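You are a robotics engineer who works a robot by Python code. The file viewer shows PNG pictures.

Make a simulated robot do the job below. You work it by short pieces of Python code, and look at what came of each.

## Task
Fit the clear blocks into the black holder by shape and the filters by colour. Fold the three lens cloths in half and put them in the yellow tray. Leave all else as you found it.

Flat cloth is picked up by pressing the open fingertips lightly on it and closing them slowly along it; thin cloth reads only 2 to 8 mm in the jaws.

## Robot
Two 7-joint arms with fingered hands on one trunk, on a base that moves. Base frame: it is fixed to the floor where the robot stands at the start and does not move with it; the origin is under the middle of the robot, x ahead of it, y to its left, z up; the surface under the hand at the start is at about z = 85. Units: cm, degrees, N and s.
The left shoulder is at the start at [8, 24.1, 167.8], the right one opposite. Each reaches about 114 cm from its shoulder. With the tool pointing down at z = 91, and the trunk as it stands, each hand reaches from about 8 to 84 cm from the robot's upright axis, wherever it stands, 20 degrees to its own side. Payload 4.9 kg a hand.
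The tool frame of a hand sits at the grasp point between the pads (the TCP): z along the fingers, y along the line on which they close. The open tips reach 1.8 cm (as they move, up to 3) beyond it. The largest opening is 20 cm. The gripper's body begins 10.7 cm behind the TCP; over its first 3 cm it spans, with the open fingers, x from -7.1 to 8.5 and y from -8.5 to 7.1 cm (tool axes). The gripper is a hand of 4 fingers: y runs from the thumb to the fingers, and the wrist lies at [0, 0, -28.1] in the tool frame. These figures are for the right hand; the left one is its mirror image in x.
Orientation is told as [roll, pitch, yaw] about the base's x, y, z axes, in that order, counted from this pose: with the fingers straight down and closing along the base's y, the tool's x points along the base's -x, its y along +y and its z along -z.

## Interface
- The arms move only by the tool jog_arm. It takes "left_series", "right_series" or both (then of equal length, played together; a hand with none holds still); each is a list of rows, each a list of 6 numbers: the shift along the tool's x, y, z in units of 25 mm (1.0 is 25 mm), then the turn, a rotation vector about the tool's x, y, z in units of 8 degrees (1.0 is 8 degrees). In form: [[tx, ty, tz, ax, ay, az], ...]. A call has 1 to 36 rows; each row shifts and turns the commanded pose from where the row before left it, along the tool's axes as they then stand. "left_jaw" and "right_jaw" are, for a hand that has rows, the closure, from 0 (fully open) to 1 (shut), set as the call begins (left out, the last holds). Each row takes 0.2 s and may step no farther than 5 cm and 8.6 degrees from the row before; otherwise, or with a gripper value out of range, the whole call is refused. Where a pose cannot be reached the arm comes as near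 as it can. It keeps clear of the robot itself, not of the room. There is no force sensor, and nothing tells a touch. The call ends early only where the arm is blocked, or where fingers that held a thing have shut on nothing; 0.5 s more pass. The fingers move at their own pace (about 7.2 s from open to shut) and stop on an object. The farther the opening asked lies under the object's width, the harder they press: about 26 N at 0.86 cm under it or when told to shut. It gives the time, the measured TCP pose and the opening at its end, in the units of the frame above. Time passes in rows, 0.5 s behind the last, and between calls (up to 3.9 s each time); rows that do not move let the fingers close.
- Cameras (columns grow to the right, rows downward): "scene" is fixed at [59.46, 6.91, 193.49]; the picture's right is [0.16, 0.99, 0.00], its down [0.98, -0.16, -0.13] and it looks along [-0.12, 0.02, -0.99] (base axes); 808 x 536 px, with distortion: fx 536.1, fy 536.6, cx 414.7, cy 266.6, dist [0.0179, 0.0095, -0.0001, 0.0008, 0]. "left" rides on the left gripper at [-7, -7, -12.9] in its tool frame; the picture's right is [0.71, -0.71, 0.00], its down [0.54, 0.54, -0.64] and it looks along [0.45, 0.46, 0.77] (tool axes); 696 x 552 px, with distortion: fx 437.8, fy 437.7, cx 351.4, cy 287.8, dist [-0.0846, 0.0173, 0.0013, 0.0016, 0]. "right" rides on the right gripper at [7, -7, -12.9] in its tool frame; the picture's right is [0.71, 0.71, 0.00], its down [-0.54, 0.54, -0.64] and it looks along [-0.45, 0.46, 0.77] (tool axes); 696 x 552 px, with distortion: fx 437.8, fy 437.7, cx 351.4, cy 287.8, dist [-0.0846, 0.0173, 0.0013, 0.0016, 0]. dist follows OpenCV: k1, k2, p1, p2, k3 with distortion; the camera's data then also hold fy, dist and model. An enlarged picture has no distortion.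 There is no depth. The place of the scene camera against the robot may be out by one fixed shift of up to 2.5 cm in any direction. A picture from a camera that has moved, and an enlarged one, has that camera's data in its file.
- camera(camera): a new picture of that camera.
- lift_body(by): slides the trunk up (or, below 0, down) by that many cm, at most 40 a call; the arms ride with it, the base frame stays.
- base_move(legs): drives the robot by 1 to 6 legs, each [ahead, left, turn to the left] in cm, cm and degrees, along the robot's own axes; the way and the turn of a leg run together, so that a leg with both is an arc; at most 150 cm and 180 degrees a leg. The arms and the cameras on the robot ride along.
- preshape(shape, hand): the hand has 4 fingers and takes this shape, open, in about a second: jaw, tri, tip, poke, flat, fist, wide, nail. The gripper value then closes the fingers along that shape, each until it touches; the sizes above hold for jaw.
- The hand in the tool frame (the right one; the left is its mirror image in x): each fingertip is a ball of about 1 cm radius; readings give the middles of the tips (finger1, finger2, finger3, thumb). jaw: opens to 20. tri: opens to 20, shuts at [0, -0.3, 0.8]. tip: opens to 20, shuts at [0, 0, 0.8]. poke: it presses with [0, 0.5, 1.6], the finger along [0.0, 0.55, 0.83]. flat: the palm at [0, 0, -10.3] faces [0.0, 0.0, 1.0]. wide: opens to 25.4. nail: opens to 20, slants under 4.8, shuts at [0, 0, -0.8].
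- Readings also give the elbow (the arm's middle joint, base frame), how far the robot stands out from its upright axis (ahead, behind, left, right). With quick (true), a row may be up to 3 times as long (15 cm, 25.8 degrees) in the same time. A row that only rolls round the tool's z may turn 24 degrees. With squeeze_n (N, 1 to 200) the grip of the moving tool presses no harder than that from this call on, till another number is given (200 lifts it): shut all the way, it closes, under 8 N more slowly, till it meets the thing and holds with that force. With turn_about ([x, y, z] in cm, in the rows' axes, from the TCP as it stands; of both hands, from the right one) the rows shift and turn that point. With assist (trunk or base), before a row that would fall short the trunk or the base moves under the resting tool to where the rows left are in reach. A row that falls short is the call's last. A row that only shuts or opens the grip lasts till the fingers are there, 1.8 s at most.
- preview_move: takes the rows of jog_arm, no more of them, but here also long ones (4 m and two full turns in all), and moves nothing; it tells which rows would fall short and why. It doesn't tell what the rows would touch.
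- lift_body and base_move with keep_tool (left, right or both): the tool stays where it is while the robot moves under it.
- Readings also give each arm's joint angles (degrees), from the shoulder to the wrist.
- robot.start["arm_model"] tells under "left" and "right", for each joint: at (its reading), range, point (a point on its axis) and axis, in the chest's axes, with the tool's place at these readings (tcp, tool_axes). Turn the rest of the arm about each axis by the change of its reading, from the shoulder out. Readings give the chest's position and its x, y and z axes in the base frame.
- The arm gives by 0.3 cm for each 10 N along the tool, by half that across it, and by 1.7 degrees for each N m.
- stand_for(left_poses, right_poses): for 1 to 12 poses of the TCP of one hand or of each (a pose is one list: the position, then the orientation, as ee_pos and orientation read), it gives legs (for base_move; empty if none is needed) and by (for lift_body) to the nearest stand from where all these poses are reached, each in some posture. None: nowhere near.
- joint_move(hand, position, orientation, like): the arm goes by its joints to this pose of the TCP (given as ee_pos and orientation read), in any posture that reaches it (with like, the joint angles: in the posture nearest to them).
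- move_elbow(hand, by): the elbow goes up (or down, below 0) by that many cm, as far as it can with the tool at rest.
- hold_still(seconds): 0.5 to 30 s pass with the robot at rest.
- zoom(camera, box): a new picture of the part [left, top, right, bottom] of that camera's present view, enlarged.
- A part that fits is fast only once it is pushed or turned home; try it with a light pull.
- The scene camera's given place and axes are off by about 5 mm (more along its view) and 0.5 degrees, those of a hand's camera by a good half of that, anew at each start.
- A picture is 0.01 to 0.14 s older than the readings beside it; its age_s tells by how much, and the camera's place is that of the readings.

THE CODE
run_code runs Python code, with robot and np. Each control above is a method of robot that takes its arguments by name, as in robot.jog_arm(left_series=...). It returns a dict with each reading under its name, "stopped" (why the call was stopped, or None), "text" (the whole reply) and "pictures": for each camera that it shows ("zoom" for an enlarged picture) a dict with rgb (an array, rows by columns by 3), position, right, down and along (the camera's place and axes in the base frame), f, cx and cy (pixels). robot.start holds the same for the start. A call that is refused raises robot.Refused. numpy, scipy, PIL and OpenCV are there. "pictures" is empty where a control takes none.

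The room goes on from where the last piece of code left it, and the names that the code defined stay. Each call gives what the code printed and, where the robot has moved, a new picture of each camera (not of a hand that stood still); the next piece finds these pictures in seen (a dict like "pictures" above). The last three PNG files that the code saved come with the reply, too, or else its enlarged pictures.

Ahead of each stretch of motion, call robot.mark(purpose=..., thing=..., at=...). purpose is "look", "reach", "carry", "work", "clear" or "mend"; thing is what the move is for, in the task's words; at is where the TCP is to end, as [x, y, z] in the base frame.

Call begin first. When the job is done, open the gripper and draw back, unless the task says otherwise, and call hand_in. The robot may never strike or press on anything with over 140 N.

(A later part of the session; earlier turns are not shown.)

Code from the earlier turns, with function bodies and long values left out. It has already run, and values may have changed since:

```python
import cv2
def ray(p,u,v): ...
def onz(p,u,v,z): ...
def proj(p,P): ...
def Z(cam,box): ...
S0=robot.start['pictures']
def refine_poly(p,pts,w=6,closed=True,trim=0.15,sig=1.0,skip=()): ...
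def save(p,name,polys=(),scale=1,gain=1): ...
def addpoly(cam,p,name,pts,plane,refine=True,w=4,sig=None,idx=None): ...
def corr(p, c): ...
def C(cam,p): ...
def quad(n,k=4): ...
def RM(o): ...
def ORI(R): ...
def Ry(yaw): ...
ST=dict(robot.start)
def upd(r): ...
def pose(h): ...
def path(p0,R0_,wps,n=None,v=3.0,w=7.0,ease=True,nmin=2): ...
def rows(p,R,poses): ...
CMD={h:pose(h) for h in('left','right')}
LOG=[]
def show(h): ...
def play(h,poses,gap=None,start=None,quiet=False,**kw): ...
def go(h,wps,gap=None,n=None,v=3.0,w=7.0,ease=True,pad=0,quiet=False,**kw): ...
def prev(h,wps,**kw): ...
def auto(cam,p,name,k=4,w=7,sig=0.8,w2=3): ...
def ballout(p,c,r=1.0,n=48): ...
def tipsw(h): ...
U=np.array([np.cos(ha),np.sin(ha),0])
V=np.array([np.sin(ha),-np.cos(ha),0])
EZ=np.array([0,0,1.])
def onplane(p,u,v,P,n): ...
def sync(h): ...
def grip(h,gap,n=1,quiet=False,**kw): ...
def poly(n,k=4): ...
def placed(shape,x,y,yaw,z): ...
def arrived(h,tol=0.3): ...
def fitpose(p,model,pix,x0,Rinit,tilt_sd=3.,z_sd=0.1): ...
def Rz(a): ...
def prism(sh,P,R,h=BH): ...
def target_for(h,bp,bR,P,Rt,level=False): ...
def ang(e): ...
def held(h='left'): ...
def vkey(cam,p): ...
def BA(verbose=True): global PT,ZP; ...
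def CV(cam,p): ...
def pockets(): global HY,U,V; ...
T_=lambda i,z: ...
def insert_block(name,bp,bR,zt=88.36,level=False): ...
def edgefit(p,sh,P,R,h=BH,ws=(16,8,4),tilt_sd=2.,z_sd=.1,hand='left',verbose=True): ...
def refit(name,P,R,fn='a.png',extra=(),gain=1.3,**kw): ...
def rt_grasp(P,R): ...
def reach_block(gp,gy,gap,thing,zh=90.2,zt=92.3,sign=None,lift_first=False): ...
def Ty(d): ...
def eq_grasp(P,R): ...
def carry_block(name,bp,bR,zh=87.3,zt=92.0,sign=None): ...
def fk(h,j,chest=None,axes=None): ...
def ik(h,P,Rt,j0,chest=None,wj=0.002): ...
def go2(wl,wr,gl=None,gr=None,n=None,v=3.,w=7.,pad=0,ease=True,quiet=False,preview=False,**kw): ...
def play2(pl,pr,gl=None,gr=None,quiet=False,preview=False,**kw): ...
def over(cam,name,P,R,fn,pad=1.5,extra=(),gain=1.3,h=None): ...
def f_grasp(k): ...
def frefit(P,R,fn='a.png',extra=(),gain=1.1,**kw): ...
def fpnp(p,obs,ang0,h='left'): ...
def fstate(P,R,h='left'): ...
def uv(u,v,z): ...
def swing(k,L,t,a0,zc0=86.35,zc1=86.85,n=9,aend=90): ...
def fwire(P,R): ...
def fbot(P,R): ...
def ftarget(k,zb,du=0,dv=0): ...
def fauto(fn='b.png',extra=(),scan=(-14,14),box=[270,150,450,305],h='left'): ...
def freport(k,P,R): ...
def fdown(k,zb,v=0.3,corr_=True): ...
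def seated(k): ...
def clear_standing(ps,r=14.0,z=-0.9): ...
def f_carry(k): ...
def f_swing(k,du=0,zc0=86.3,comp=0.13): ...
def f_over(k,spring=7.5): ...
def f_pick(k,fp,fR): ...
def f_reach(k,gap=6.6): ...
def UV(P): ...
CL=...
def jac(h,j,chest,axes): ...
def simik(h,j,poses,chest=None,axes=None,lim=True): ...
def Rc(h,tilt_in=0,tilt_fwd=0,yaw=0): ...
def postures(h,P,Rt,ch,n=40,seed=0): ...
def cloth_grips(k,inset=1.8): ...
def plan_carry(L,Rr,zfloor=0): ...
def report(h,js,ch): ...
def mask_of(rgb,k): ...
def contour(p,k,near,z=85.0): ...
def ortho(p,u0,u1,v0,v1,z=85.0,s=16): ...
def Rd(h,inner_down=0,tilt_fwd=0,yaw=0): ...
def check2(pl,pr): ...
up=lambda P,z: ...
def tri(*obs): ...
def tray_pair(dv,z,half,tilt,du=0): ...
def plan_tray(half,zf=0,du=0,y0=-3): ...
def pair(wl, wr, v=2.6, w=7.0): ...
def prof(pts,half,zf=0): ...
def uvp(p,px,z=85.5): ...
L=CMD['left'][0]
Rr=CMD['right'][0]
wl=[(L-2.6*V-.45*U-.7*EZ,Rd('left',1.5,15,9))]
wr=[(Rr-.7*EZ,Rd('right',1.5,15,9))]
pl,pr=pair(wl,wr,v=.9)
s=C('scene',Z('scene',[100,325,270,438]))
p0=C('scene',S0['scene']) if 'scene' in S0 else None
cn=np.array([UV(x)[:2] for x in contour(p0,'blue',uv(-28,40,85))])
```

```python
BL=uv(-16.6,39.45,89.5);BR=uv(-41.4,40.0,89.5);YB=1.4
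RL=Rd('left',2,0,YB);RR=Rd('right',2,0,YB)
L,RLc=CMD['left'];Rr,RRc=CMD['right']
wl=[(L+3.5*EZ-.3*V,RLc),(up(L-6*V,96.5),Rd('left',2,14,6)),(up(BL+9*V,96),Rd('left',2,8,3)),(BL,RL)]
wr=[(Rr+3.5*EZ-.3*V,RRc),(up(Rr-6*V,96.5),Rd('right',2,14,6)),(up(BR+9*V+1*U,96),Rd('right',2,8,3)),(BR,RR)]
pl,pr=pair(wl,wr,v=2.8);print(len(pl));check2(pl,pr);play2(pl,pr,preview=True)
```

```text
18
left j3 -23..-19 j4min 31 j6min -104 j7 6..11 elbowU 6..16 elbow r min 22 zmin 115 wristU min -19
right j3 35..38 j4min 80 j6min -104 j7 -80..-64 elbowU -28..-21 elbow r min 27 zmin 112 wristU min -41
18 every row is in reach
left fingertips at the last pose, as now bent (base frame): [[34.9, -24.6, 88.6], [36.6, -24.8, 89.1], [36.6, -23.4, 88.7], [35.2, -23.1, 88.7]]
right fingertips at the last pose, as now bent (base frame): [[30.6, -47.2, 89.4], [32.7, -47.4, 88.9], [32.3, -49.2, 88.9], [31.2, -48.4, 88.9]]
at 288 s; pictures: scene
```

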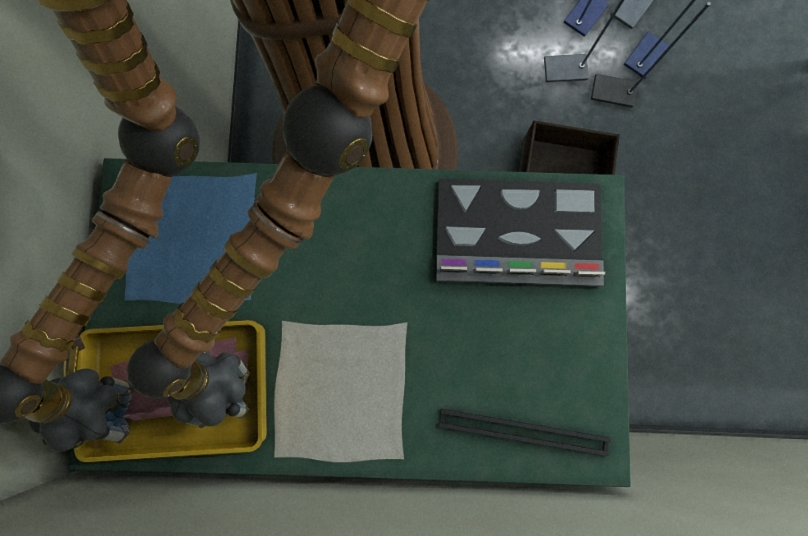

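```python
def release(wl,wr,gap=7,hold=4,v=2.2):
    L,RLc=CMD['left'];Rr,RRc=CMD['right']
    hl=[(L+EZ*.1*(i+1),RLc) for i in range(hold)];hr=[(Rr+EZ*.1*(i+1),RRc) for i in range(hold)]
    CMD['left'],CMD['right']=hl[-1],hr[-1]
    pl,pr=pair(wl,wr,v=v)
    CMD['left'],CMD['right']=(L,RLc),(Rr,RRc)
    return play2(hl+pl,hr+pr,gl=gap,gr=gap)
robot.mark(purpose='clear',thing='pink lens cloth',at=[float(x) for x in wl[1][0]])
r=release(wl[:2],wr[:2])
s=C('scene',Z('scene',[60,290,290,475]));save(s,'/tmp/c.png',gain=1.5)
```

```text
left t 290.9 pos [60.97, -28.66, 96.52] ori [8.7, 11.1, -138.5] gap 7.08 | cmd [ 61.01 -28.6   96.5 ] [   8.63   11.25 -138.67] 
  j [-38.0, 35.3, -20.3, 64.3, -0.6, -90.1, 6.0] elbow [29.9, 5.2, 122.5] tips [[-4.36, -0.01, 0.82], [-0.04, 4.58, 0.8], [4.44, -0.02, 0.74], [-0.01, -4.52, 0.82]] stopped None
right t 290.9 pos [61.15, -51.19, 96.61] ori [8.6, -11.3, -51.0] gap 6.97 | cmd [ 61.23 -51.07  96.5 ] [  8.63 -11.25 -50.86] 
  j [-3.7, 13.1, 38.5, 99.7, -2.9, -96.5, -75.4] elbow [21.5, -25.7, 114.0] tips [[4.52, -0.04, 0.9], [-0.07, 4.38, 0.76], [-4.54, 0.07, 0.83], [0.06, -4.52, 0.83]] stopped None
at 291 s; pictures: scene, right, left, c.png
```

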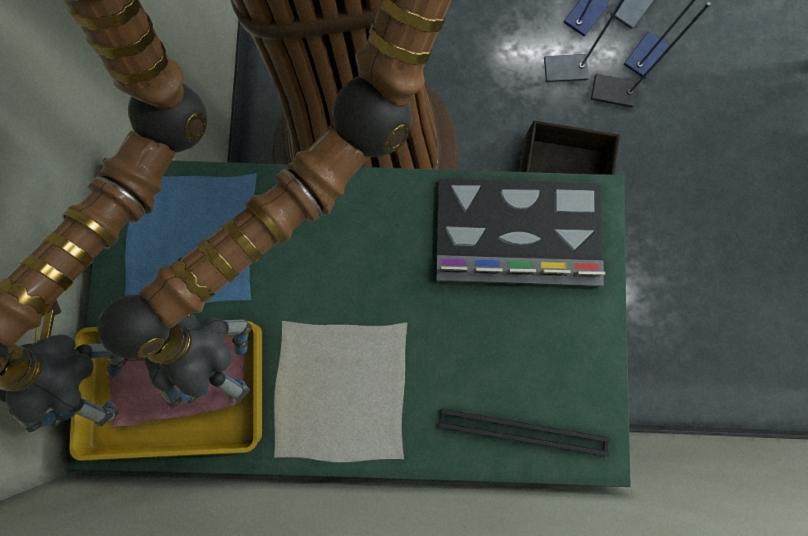

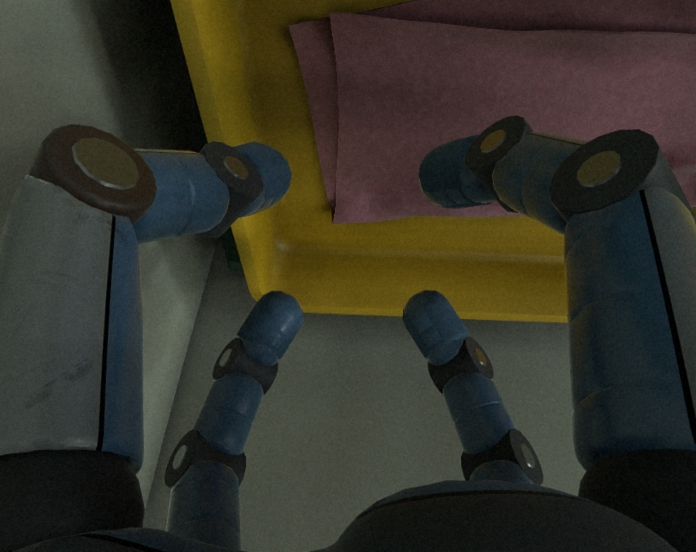

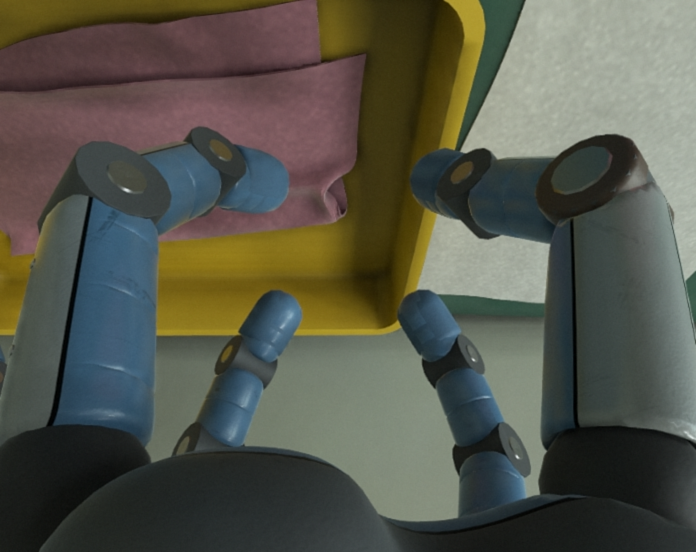

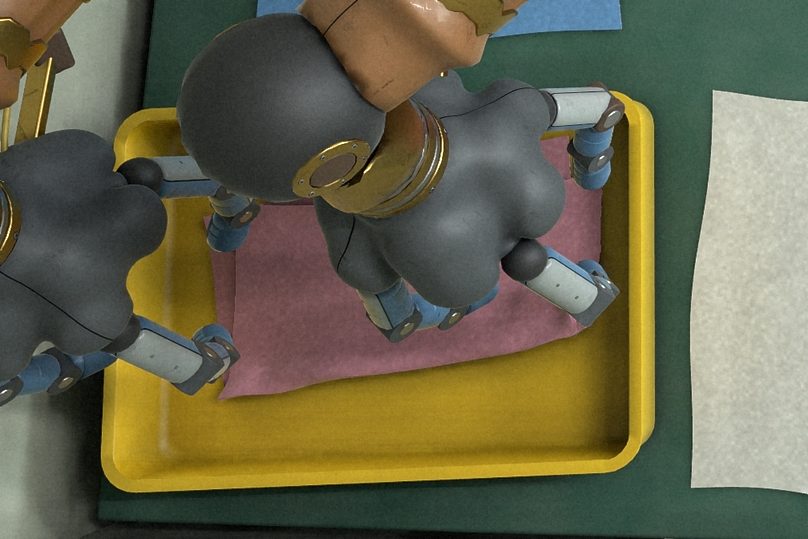

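```python
for nm,px,z in(('rim R near',(113,140),90),('rim R far',(101,455),90),('rim L near',(645,115),90),('rim L far',(643,430),90),('rim far R',(140,493),90),('rim far L',(600,473),90),('rim near R',(145,108),90)):
    print(nm,uvp(s,px,z))
b=C('left',seen['left'])
for nm,o in(('knuckle near outer',[(b,583,168),(s,612,117)]),('knuckle far outer',[(b,516,443),(s,606,285)]),('dip near outer',[(b,462,170),(s,597,162)])):
    X,e_=tri(*o);print(nm,UV(X)-UV(pose('left')[0]),e_)
a=C('right',seen['right'])
save(ortho(a,-56,-30,55,95,84.83,18),'/tmp/a.png',gain=2.2)
```

```text
rim R near [-46.68  60.94]
rim R far [-45.19  80.72]
rim L near [-12.21  58.21]
rim L far [-10.94  78.08]
rim far R [-42.46  82.95]
rim far L [-13.48  80.8 ]
rim near R [-44.83  58.81]
knuckle near outer [ 5.05 -6.87  1.89] [array([-2. ,  1.7]), array([ 0.6, -0.8])]
knuckle far outer [6.51 2.66 5.81] [array([ 1.3, -0.7]), array([-0.9,  0.5])]
dip near outer [ 3.36 -4.09 -1.23] [array([-1.3,  1. ]), array([ 0.7, -0.6])]
at 291 s; pictures: a.png
```

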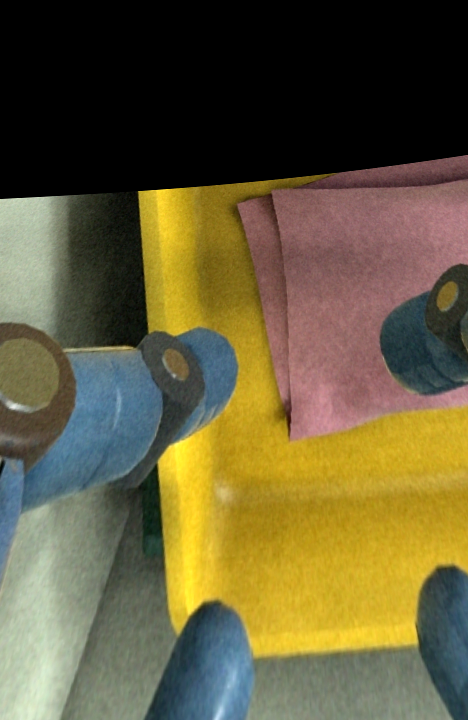

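```python
pl,pr=pair(wl[2:],wr[2:],v=2.8)
robot.mark(purpose='reach',thing='blue lens cloth',at=[float(x) for x in BL])
r=play2(pl,pr)
s=C('scene',Z('scene',[60,290,290,475]));save(s,'/tmp/c.png',gain=1.5)
a=C('right',seen['right']);b=C('left',seen['left'])
oa=ortho(a,-50,-8,22,60,85.0,14);ob=ortho(b,-50,-8,22,60,85.0,14)
save(np.hstack([np.clip(oa*1.5,0,255),ob]),'/tmp/a.png',gain=1.4)
```

```text
left t 294.2 pos [35.58, -23.79, 89.68] ori [-1.4, 1.5, -144.3] gap 7.11 | cmd [ 35.66 -23.67  89.5 ] [  -1.41    1.41 -144.38] 
  j [-42.6, 14.4, -22.7, 87.1, 4.4, -101.8, 11.1] elbow [17.8, 13.0, 114.5] tips [[-4.36, -0.01, 0.82], [-0.04, 4.58, 0.8], [4.44, -0.02, 0.74], [-0.01, -4.52, 0.82]] stopped None
right t 294.2 pos [31.44, -48.23, 89.61] ori [-1.4, -1.4, -54.2] gap 6.97 | cmd [ 31.57 -48.14  89.5 ] [ -1.41  -1.41 -54.34] 
  j [-3.9, -21.4, 35.5, 118.8, 10.5, -100.1, -63.4] elbow [-4.9, -27.3, 114.0] tips [[4.52, -0.04, 0.9], [-0.07, 4.38, 0.76], [-4.54, 0.07, 0.83], [0.06, -4.52, 0.83]] stopped None
at 294 s; pictures: scene, right, left, c.png, a.png
```

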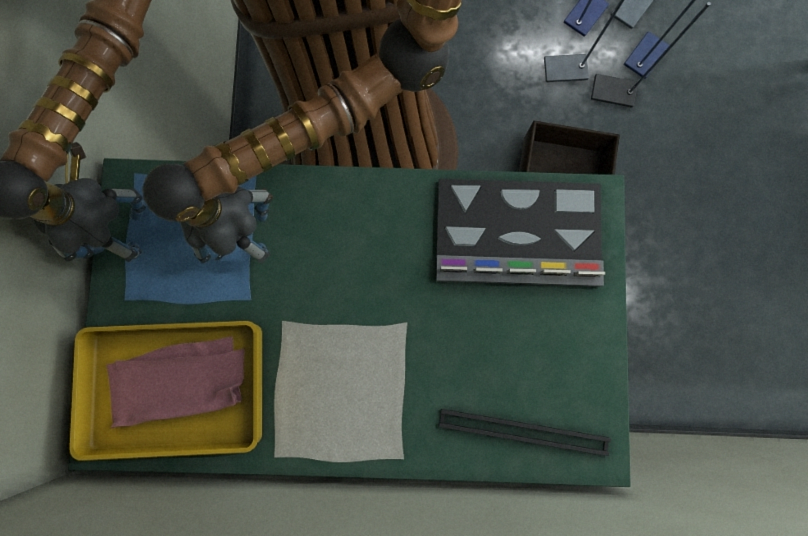

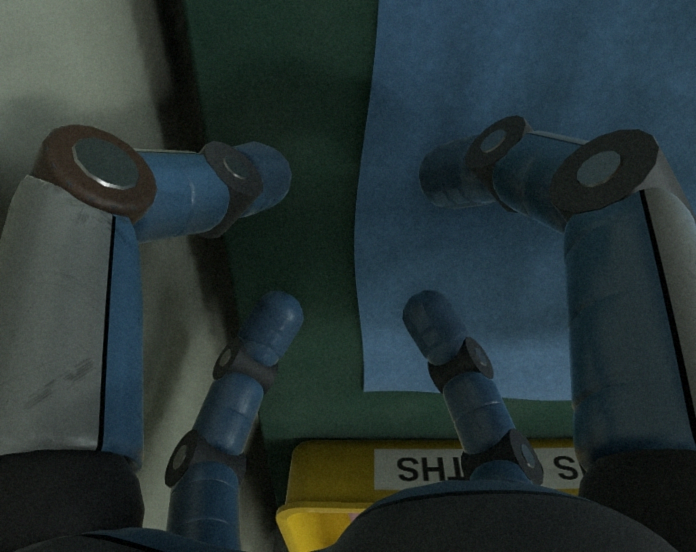

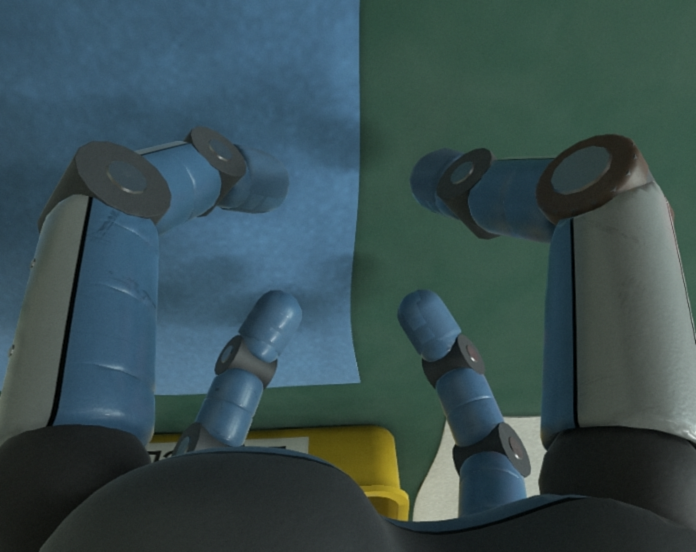

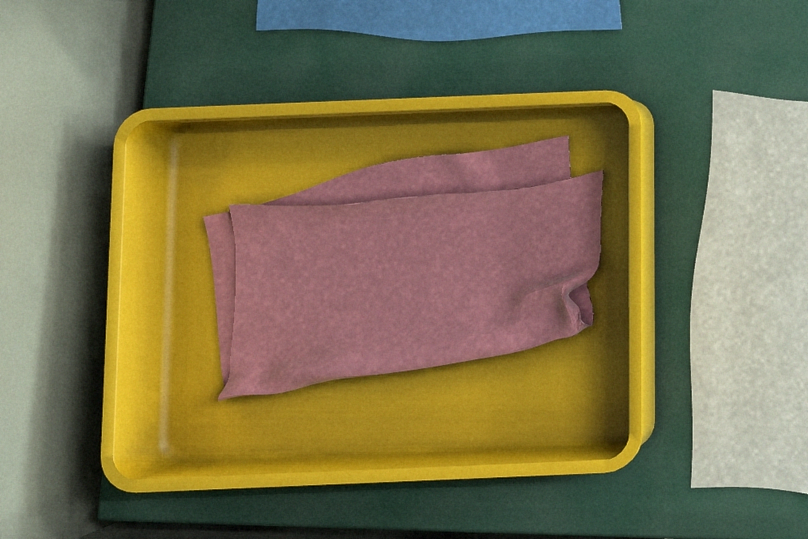

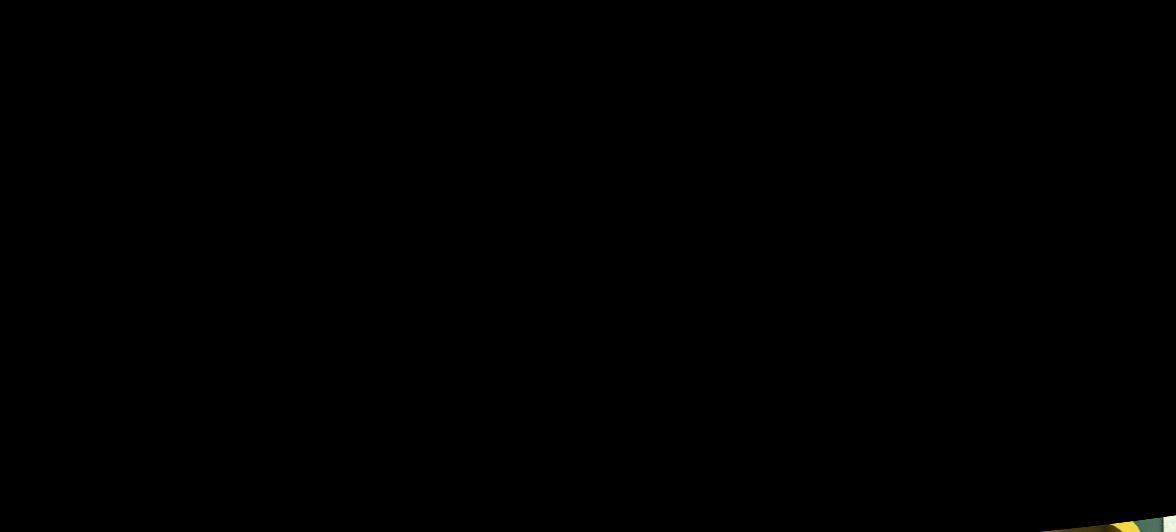

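```python
for nm,px,z in(('low R',(204,216),85.4),('top R',(229,206),85.7),('low L',(570,136),85.4),('top L',(604,170),85.7),('crease R',(219,399),85.8),('crease L',(594,324),85.8)):
    print(nm,uvp(s,px,z))
cn=np.array([UV(x)[:2] for x in contour(s,'pink',uv(-29,68,85.5),85.5)]);print('area',cv2.contourArea(cn.astype(np.float32)),'hull',cv2.contourArea(cv2.convexHull(cn.astype(np.float32))),'flat',cv2.contourArea(np.array([UV(x)[:2] for x in CL['pink']],np.float32)))
a=C('right',seen['right']);b=C('left',seen['left'])
print('blue far R',uvp(a,(364,391),85),'edge',uvp(a,(355,250),85),uvp(a,(365,130),85),'far L',uvp(b,(360,383),85),'edge',uvp(b,(353,260),85),uvp(b,(360,130),85))
s2=C('scene',Z('scene',[100,150,290,320]));save(s2,'/tmp/a.png',gain=1.5)
print(UV(pose('left')[0]),UV(pose('right')[0]))
print([(l.get('time'),) for l in LOG[-3:]], [k for k in LOG[-1]])
```

```text
low R [-42.83  65.92]
top R [-41.04  65.18]
low L [-18.53  59.77]
top L [-15.96  61.97]
crease R [-40.34  77.79]
crease L [-15.85  72.14]
area 322.87430796624903 hull 338.04624158931256 flat 644.8812406416519
blue far R [-40.71  53.29] edge [-41.66  42.22] [-41.46  36.34] far L [-15.6  52.4] edge [-16.34  42.35] [-16.24  35.63]
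[-16.73  39.4   89.68] [-41.51  39.89  89.61]
[(None,), (None,), (None,)] ['stopped', 'text', 't', 'left_ee_pos', 'left_orientation', 'left_finger_gap', 'left_shape', 'left_fingertips', 'left_joint angles', 'left_elbow', 'right_ee_pos', 'right_orientation', 'right_finger_gap', 'right_shape', 'right_fingertips', 'right_joint angles', 'right_elbow', "left joints allow a turn about the tool's z of", "right joints allow a turn about the tool's z of", 'trunk travel left (down, up)', 'robot x, y, heading', 'stands out', 'chest position', 'chest axes']
at 294 s; pictures: a.png
```

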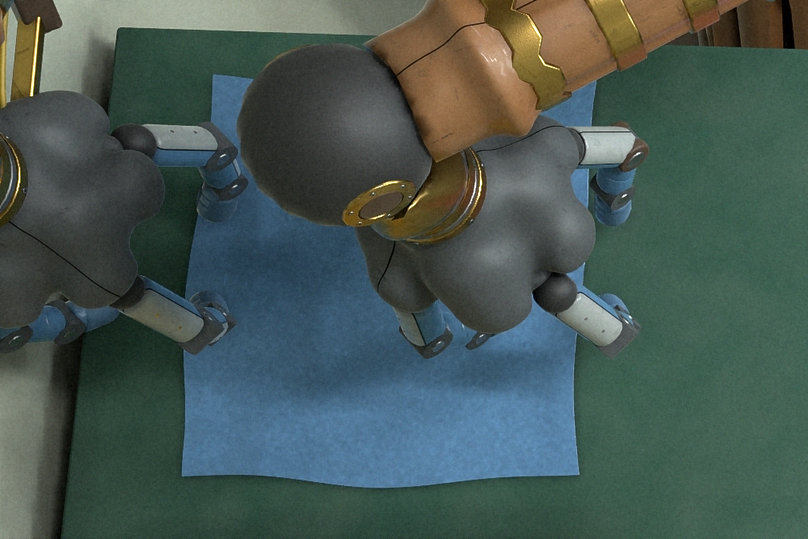

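```python
for l in LOG:
    if 248<l['t']<265 and 'left_ee_pos' in l:
        print(l['t'],np.round(UV(np.array(l['left_ee_pos'])),2),l['left_orientation'],l['left_finger_gap'],np.round(UV(np.array(l['right_ee_pos'])),2),l['right_orientation'],l['right_finger_gap'])
        print('   ',l['left_fingertips'],'\n   ',l['right_fingertips'])
print(LOG[-1]['text'])
```

```text
250.8 [12.69 40.79 87.37] [0.5, -2.0, -103.7] 0.0 [-8.6  39.41 87.32] [0.0, 2.3, -103.7] 0.0
    [[-0.71, 0.06, 1.18], [0.28, 0.89, 1.29], [0.92, -0.22, 1.29], [0.02, -1.21, 1.11]] 
    [[0.89, 0.13, 1.18], [-0.17, 1.03, 0.97], [-1.1, 0.04, 1.13], [0.03, -0.84, 1.04]]
253.2 [12.52 40.6  89.95] [2.0, -1.3, -103.8] 0.0 [-8.79 39.45 90.02] [1.9, 0.8, -103.7] 0.0
    [[-1.05, 0.08, 0.99], [0.05, 1.2, 1.03], [1.07, -0.03, 1.06], [0.0, -1.09, 0.99]] 
    [[0.89, 0.13, 1.18], [-0.17, 1.03, 0.97], [-1.1, 0.04, 1.13], [0.03, -0.84, 1.04]]
257.7 [14.19 39.9  87.04] [-0.7, 0.8, -148.5] 7.02 [-10.49  38.57  87.02] [-1.0, -0.7, -59.0] 7.04
    [[-4.49, 0.0, 0.77], [-0.05, 4.46, 0.87], [4.57, -0.06, 0.83], [0.05, -4.55, 0.85]] 
    [[4.35, 0.06, 0.82], [0.01, 4.35, 0.77], [-4.56, 0.0, 0.78], [0.02, -4.52, 0.83]]
259.4 [12.96 39.82 86.85] [-1.0, 1.0, -148.5] 3.04 [-9.23 38.57 87.  ] [-1.2, -0.7, -59.0] 3.63
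    [[-1.79, 0.02, 0.24], [-0.09, 1.23, 0.2], [1.03, -0.05, 0.06], [-0.02, -1.59, 0.34]] 
    [[2.9, -0.1, 0.74], [0.04, 2.63, 0.77], [-2.66, 0.0, 0.78], [-0.01, -2.68, 0.83]]
261.8 [13.02 39.96 87.12] [-0.9, 1.1, -148.5] 0.04 [-8.32 38.82 87.1 ] [-1.3, -1.6, -59.1] 0.53
    [[-1.43, 0.19, 1.01], [-0.01, 1.93, 0.69], [0.91, 0.06, 0.97], [-0.04, -1.03, 0.83]] 
    [[2.58, 0.06, 0.75], [0.01, 2.15, 0.83], [-1.86, -0.09, 0.81], [-0.03, -0.5, 1.0]]
263.9 [12.98 39.83 92.06] [1.6, 3.7, -148.4] 0.0 [-8.12 38.7  91.98] [1.6, -3.8, -59.1] 0.42
    [[-1.2, 0.35, 0.98], [0.1, 1.47, 0.47], [0.74, 0.36, 0.92], [0.01, -0.82, 0.88]] 
    [[1.39, -0.13, 0.16], [0.02, 1.46, 0.6], [-1.28, 0.07, 0.72], [-0.05, -0.33, 0.66]]
t: 294.2
left_ee_pos: [35.58, -23.79, 89.68]
left_orientation: [-1.4, 1.5, -144.3]
left_finger_gap: 7.11
left_shape: jaw
left_fingertips: [[-4.36, -0.01, 0.82], [-0.04, 4.58, 0.8], [4.44, -0.02, 0.74], [-0.01, -4.52, 0.82]]
left_joint angles: [-42.6, 14.4, -22.7, 87.1, 4.4, -101.8, 11.1]
left_elbow: [17.8, 13.0, 114.5]
right_ee_pos: [31.44, -48.23, 89.61]
right_orientation: [-1.4, -1.4, -54.2]
right_finger_gap: 6.97
right_shape: jaw
right_fingertips: [[4.52, -0.04, 0.9], [-0.07, 4.38, 0.76], [-4.54, 0.07, 0.83], [0.06, -4.52, 0.83]]
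right_joint angles: [-3.9, -21.4, 35.5, 118.8, 10.5, -100.1, -63.4]
right_elbow: [-4.9, -27.3, 114.0]
left joints allow a turn about the tool's z of: [230.0, -170.0]
right joints allow a turn about the tool's z of: [260.0, -160.0]
trunk travel left (down, up): [-58.6, 25.4]
robot x, y, heading: [-0.37, -0.01, -0.0]
stands out: [44.0, 30.0, 35.0, 56.0]
chest position: [0.25, -0.26, 156.84]
chest axes: [[1.0, 0.002, -0.0016], [-0.002, 1.0, 0.002], [0.0016, -0.0019, 1.0]]
at 294 s; pictures: none, as the robot has not moved
```

```python
def pinch(PL,PR,RL,RR,inw=2.35,thing='',n=12):
    e=(PL-PR)/np.linalg.norm(PL-PR)
    robot.mark(purpose='reach',thing=thing,at=[float(x) for x in PL])
    pl,pr=pair([(PL,RL)],[(PR,RR)],v=1.0)
    r=play2(pl,pr)
    robot.mark(purpose='work',thing=thing,at=[float(x) for x in PL-inw*e])
    k=np.r_[np.arange(1,n+1)/n,1,1,1]
    return play2([(PL-inw*e*t,RL) for t in k],[(PR+inw*e*t,RR) for t in k],gl=0,gr=0,squeeze_n=18)
r=pinch(uv(-16.6,39.7,86.85),uv(-41.4,40.3,86.85),RL,RR,thing='blue lens cloth')
s2=C('scene',Z('scene',[100,150,290,320]));save(s2,'/tmp/a.png',gain=1.5)
```

```text
left t 295.6 pos [35.85, -23.84, 87.06] ori [-1.4, 1.4, -144.3] gap 7.11 | cmd [ 35.9  -23.72  86.85] [  -1.41    1.41 -144.38] 
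  j [-42.6, 14.5, -22.8, 83.3, 4.5, -98.1, 10.8] elbow [17.8, 12.9, 114.5] tips [[-4.36, -0.01, 0.82], [0.0, 4.41, 0.78], [4.44, -0.02, 0.74], [-0.01, -4.52, 0.82]] stopped None
right t 295.6 pos [31.76, -48.28, 87.08] ori [-1.3, -1.3, -54.2] gap 6.97 | cmd [ 31.86 -48.2   86.85] [ -1.41  -1.41 -54.34] 
  j [-4.1, -21.0, 35.1, 115.1, 10.2, -96.8, -63.4] elbow [-4.6, -27.3, 113.9] tips [[4.52, -0.04, 0.9], [-0.07, 4.38, 0.76], [-4.54, 0.07, 0.83], [0.06, -4.52, 0.83]] stopped None
left t 299.0 pos [35.56, -26.27, 87.5] ori [-1.1, 1.3, -144.3] gap 0.0 | cmd [ 35.52 -26.04  86.85] [  -1.41    1.41 -144.38] 
  j [-44.6, 17.3, -23.1, 80.2, 5.7, -97.5, 13.0] elbow [18.9, 11.2, 115.3] tips [[-0.89, -0.02, 1.33], [-0.01, 1.16, 1.28], [0.92, 0.07, 1.37], [0.02, -1.13, 1.31]] stopped None
right t 299.0 pos [32.19, -45.91, 87.21] ori [-1.2, -1.5, -54.2] gap 0.0 | cmd [ 32.24 -45.88  86.85] [ -1.41  -1.41 -54.34] 
  j [-4.3, -22.2, 31.8, 116.6, 9.7, -96.5, -59.9] elbow [-5.4, -27.2, 114.1] tips [[1.24, -0.21, 0.77], [-0.02, 0.74, 0.93], [-1.35, 0.17, 0.92], [0.0, -0.88, 0.88]] stopped None
at 299 s; pictures: scene, right, left, a.png
```

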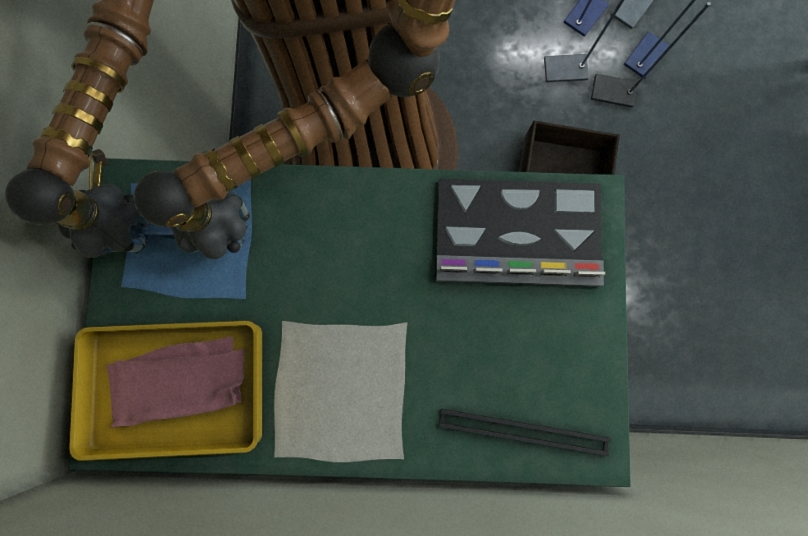

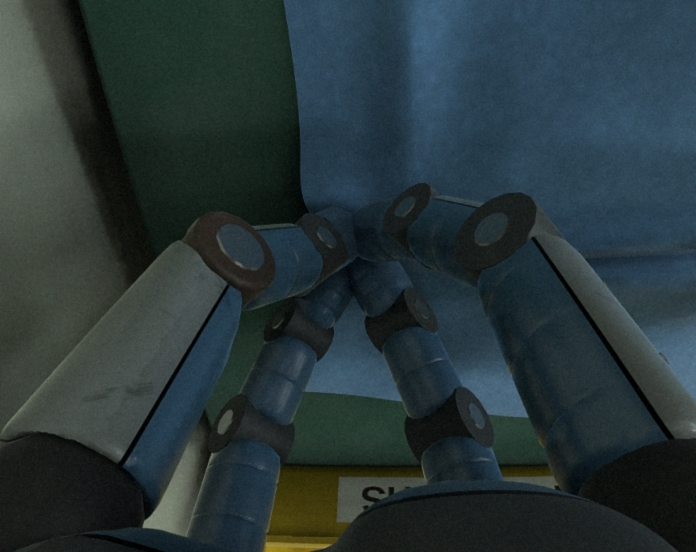

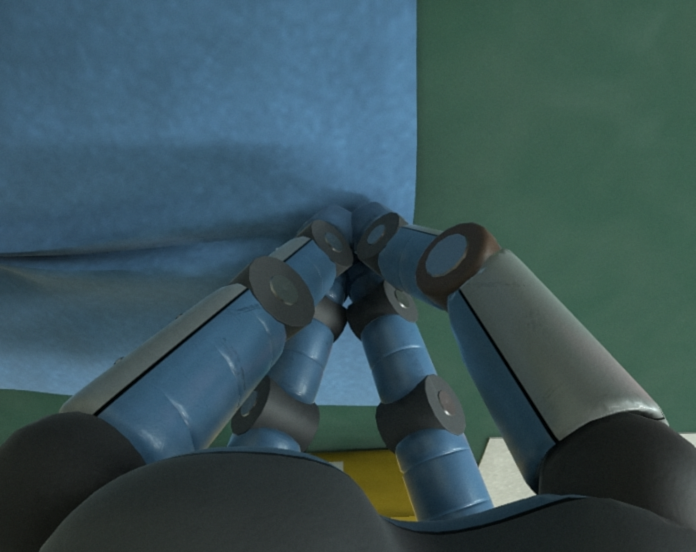

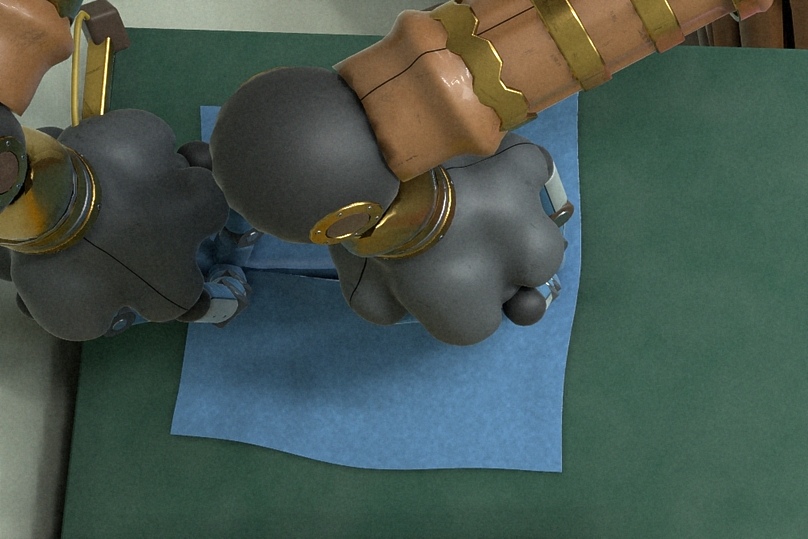

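```python
a=Z('right',[230,130,560,392]);b=Z('left',[130,130,460,392])
save(a,'/tmp/a.png',gain=2.6);save(b,'/tmp/b.png',gain=1.6)
for nm,px in(('near R',(201,106)),('near L',(578,92)),('far R',(172,434)),('far L',(562,471))): print(nm,uvp(s2,px,85))
save(C('scene',Z('scene',[120,200,270,300])),'/tmp/c.png',gain=1.8)
```

```text
near R [-42.    29.17]
near L [-17.51  27.42]
far R [-41.69  50.63]
far L [-16.74  52.18]
at 302 s; pictures: a.png, b.png, c.png
```

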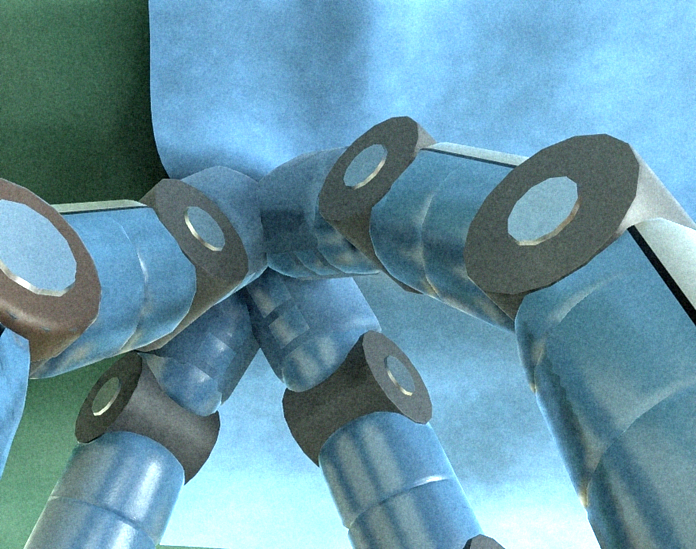

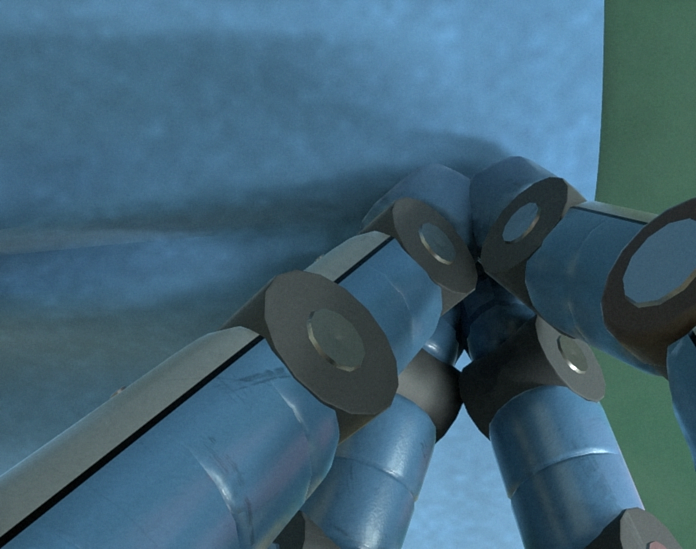

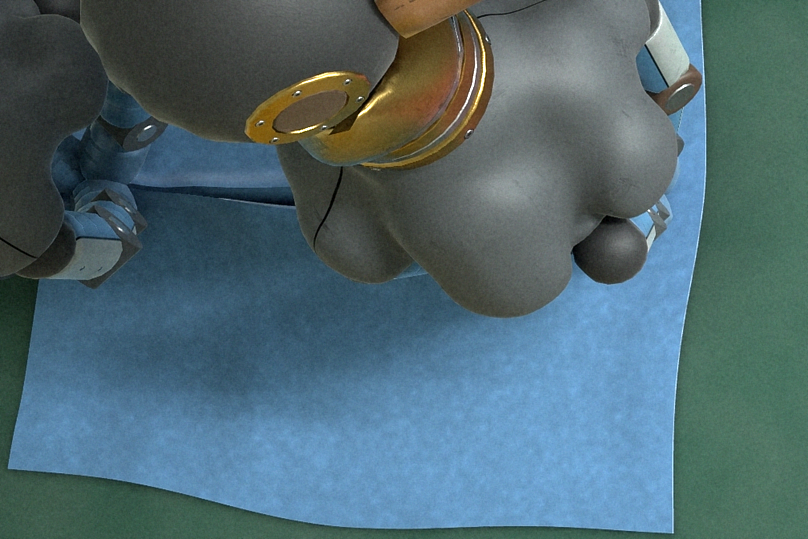

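```python
L,_=CMD['left'];Rr,_=CMD['right']
robot.mark(purpose='mend',thing='blue lens cloth',at=[float(x) for x in L+2.2*EZ+1.0*U])
pl,pr=pair([(L+1.2*EZ,RL)],[(Rr+.6*EZ,RR)],v=1.2)
r=play2(pl,pr,quiet=True)
n=10;k=np.arange(1,n+1)/n;k=k*k*(3-2*k)
r=play2([(L+1.2*EZ+t*(1.0*EZ+1.0*U),RL) for t in k],[(Rr+.6*EZ+t*1.2*EZ,RR) for t in k],gl=7)
s2=C('scene',Z('scene',[100,150,290,320]));save(s2,'/tmp/a.png',gain=1.5)
```

```text
left t 306.3 pos [35.62, -25.24, 89.28] ori [-1.4, 1.3, -144.3] gap 7.02 | cmd [ 35.71 -25.06  89.05] [  -1.41    1.41 -144.38] 
  j [-43.6, 16.2, -23.0, 84.3, 5.3, -100.7, 12.2] elbow [18.5, 11.9, 115.0] tips [[-4.5, 0.03, 0.79], [-0.01, 4.52, 0.83], [4.52, -0.01, 0.79], [-0.06, -4.48, 0.79]] stopped None
right t 306.3 pos [32.18, -45.87, 88.77] ori [-1.4, -1.4, -54.2] gap 0.0 | cmd [ 32.24 -45.88  88.65] [ -1.41  -1.41 -54.34] 
  j [-4.2, -22.2, 32.0, 118.8, 9.7, -98.9, -59.8] elbow [-5.4, -27.3, 114.1] tips [[1.28, -0.21, 0.61], [0.08, 0.58, 0.77], [-1.26, 0.37, 0.87], [-0.05, -0.89, 0.88]] stopped None
at 306 s; pictures: scene, right, left, a.png
```

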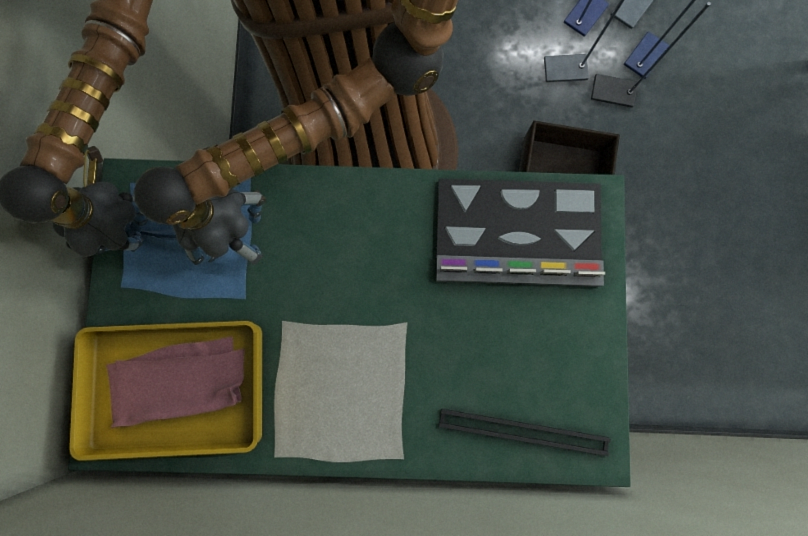

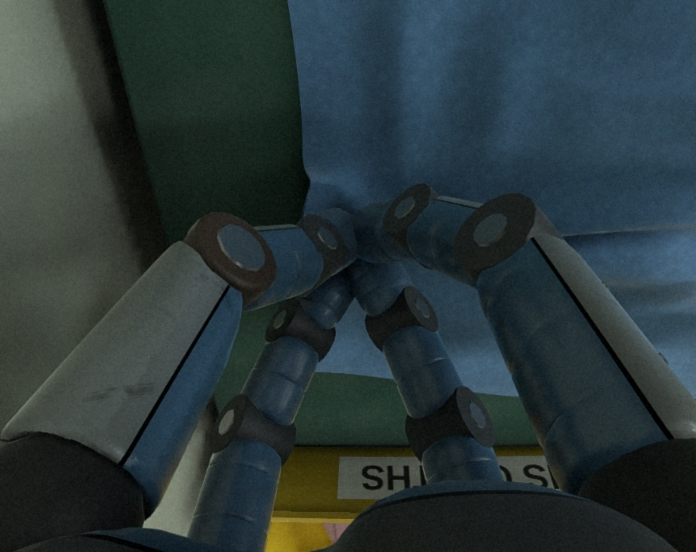

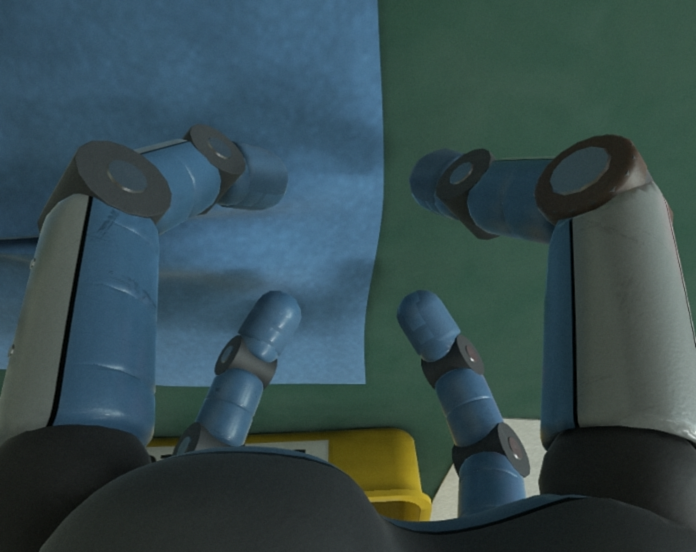

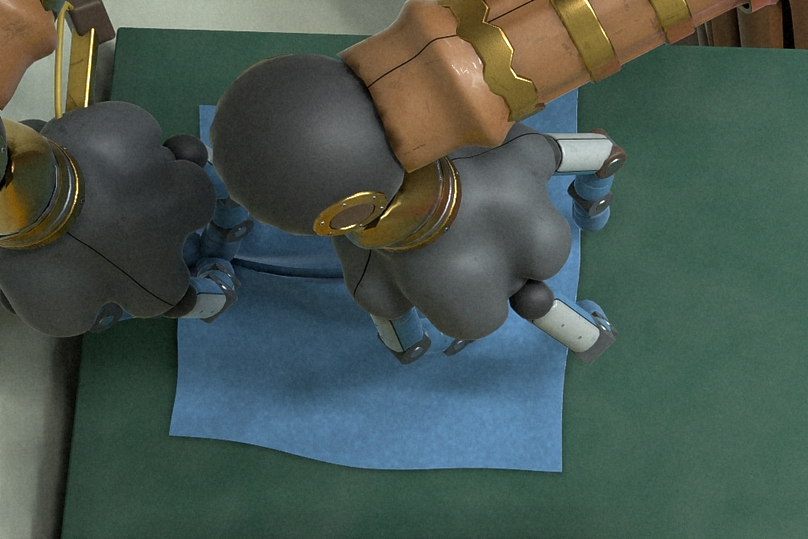

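```python
b=C('left',seen['left']);a=C('right',seen['right'])
print([uvp(b,px,85).tolist() for px in((378,5),(384,150),(376,250),(365,330),(366,384))])
for nm,px in(('near R',(200,105)),('near L',(578,90)),('far R',(170,435)),('far L',(562,471))): print(nm,uvp(s2,px,85))
ob=ortho(b,-36,-10,30,56,85.2,26);save(ob,'/tmp/a.png',gain=1.6)
save(Z('left',[0,130,420,400]),'/tmp/b.png',gain=1.7)
print(UV(CMD['left'][0]))
```

```text
[[-17.23, 31.29], [-16.65, 36.63], [-16.68, 41.74], [-16.97, 47.29], [-16.68, 52.24]]
near R [-42.07  29.1 ]
near L [-17.52  27.28]
far R [-41.81  50.7 ]
far L [-16.74  52.18]
[-17.95  39.76  89.05]
at 306 s; pictures: a.png, b.png
```

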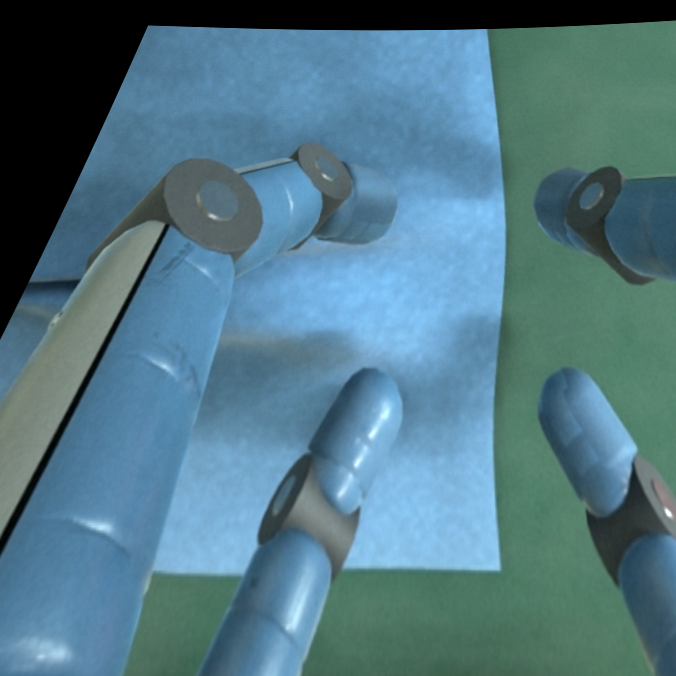

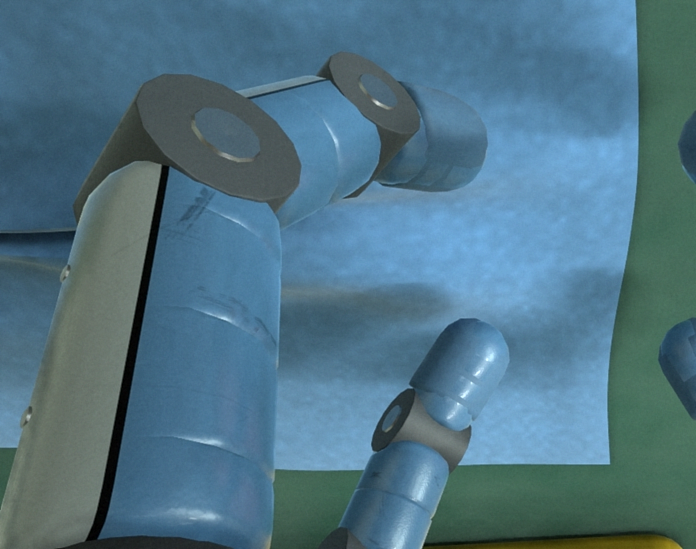

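```python
PL=uv(-17.2,39.95,86.93)
robot.mark(purpose='mend',thing='blue lens cloth',at=[float(x) for x in PL-2.2*U])
go('left',[(PL,RL)],gap=8.5,v=.8)
n=14;k=np.r_[np.arange(1,n+1)/n,1,1,1]
r=play('left',[(PL-2.2*U*t,RL) for t in k],gap=0,squeeze_n=18)
s2=C('scene',Z('scene',[100,150,290,320]));save(s2,'/tmp/a.png',gain=1.5)
```

```text
left t 307.6 pos [35.98, -24.57, 87.17] ori [-1.4, 1.3, -144.3] gap 8.49 | cmd [ 36.04 -24.36  86.93] [  -1.41    1.41 -144.38] 
  j [-43.0, 15.5, -22.9, 82.2, 5.0, -98.0, 11.3] elbow [18.3, 12.4, 114.8] tips [[-5.16, -0.02, 0.84], [0.06, 5.16, 0.8], [5.22, 0.0, 0.83], [0.0, -5.27, 0.83]] stopped None
left t 311.5 pos [35.67, -26.77, 87.44] ori [-1.3, 1.4, -144.3] gap 0.0 | cmd [ 35.62 -26.52  86.93] [  -1.41    1.41 -144.38] 
  j [-44.9, 17.9, -23.3, 79.4, 6.0, -97.3, 13.3] elbow [19.1, 10.7, 115.5] tips [[-0.85, -0.02, 1.21], [0.02, 0.97, 1.26], [0.86, -0.04, 1.27], [-0.05, -1.0, 0.94]] stopped None
at 312 s; pictures: scene, left, a.png
```

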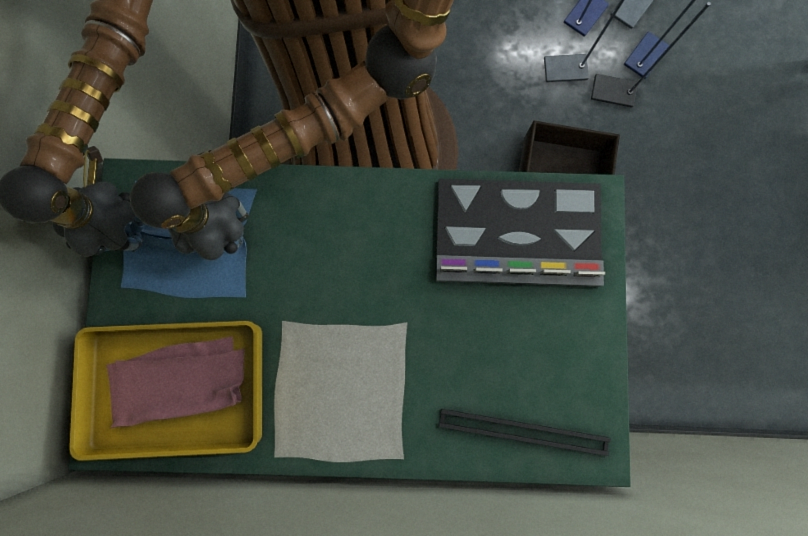

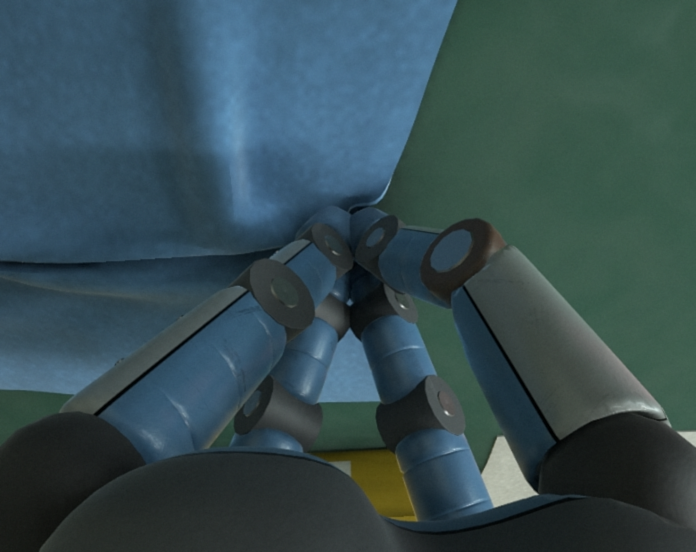

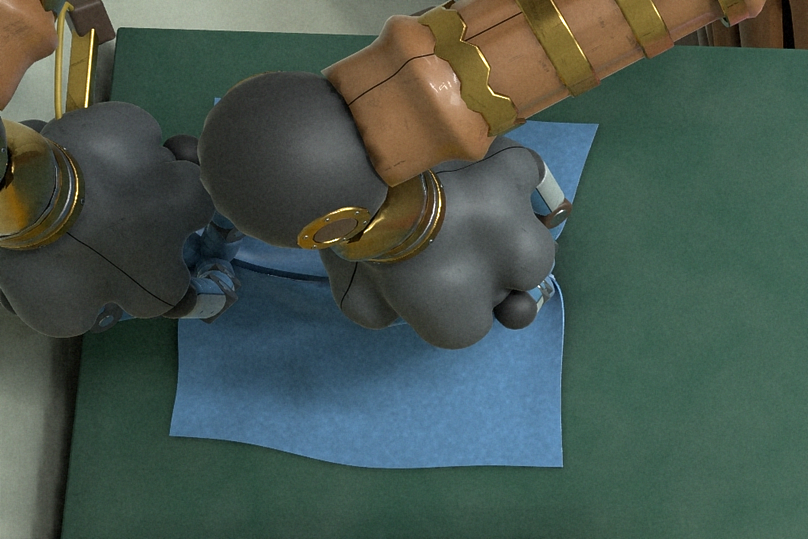

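```python
save(Z('left',[240,150,470,332]),'/tmp/b.png',gain=1.8)
s3=C('scene',Z('scene',[180,180,290,290]));save(s3,'/tmp/c.png',gain=1.8)
for nm,px in(('near R',(215,98)),('near L',(598,124)),('far R',(170,435)),('far L',(563,466))): print(nm,uvp(s2,px,85))
```

```text
near R [-41.14  28.6 ]
near L [-16.05  29.52]
far R [-41.81  50.7 ]
far L [-16.7   51.86]
at 312 s; pictures: b.png, c.png
```

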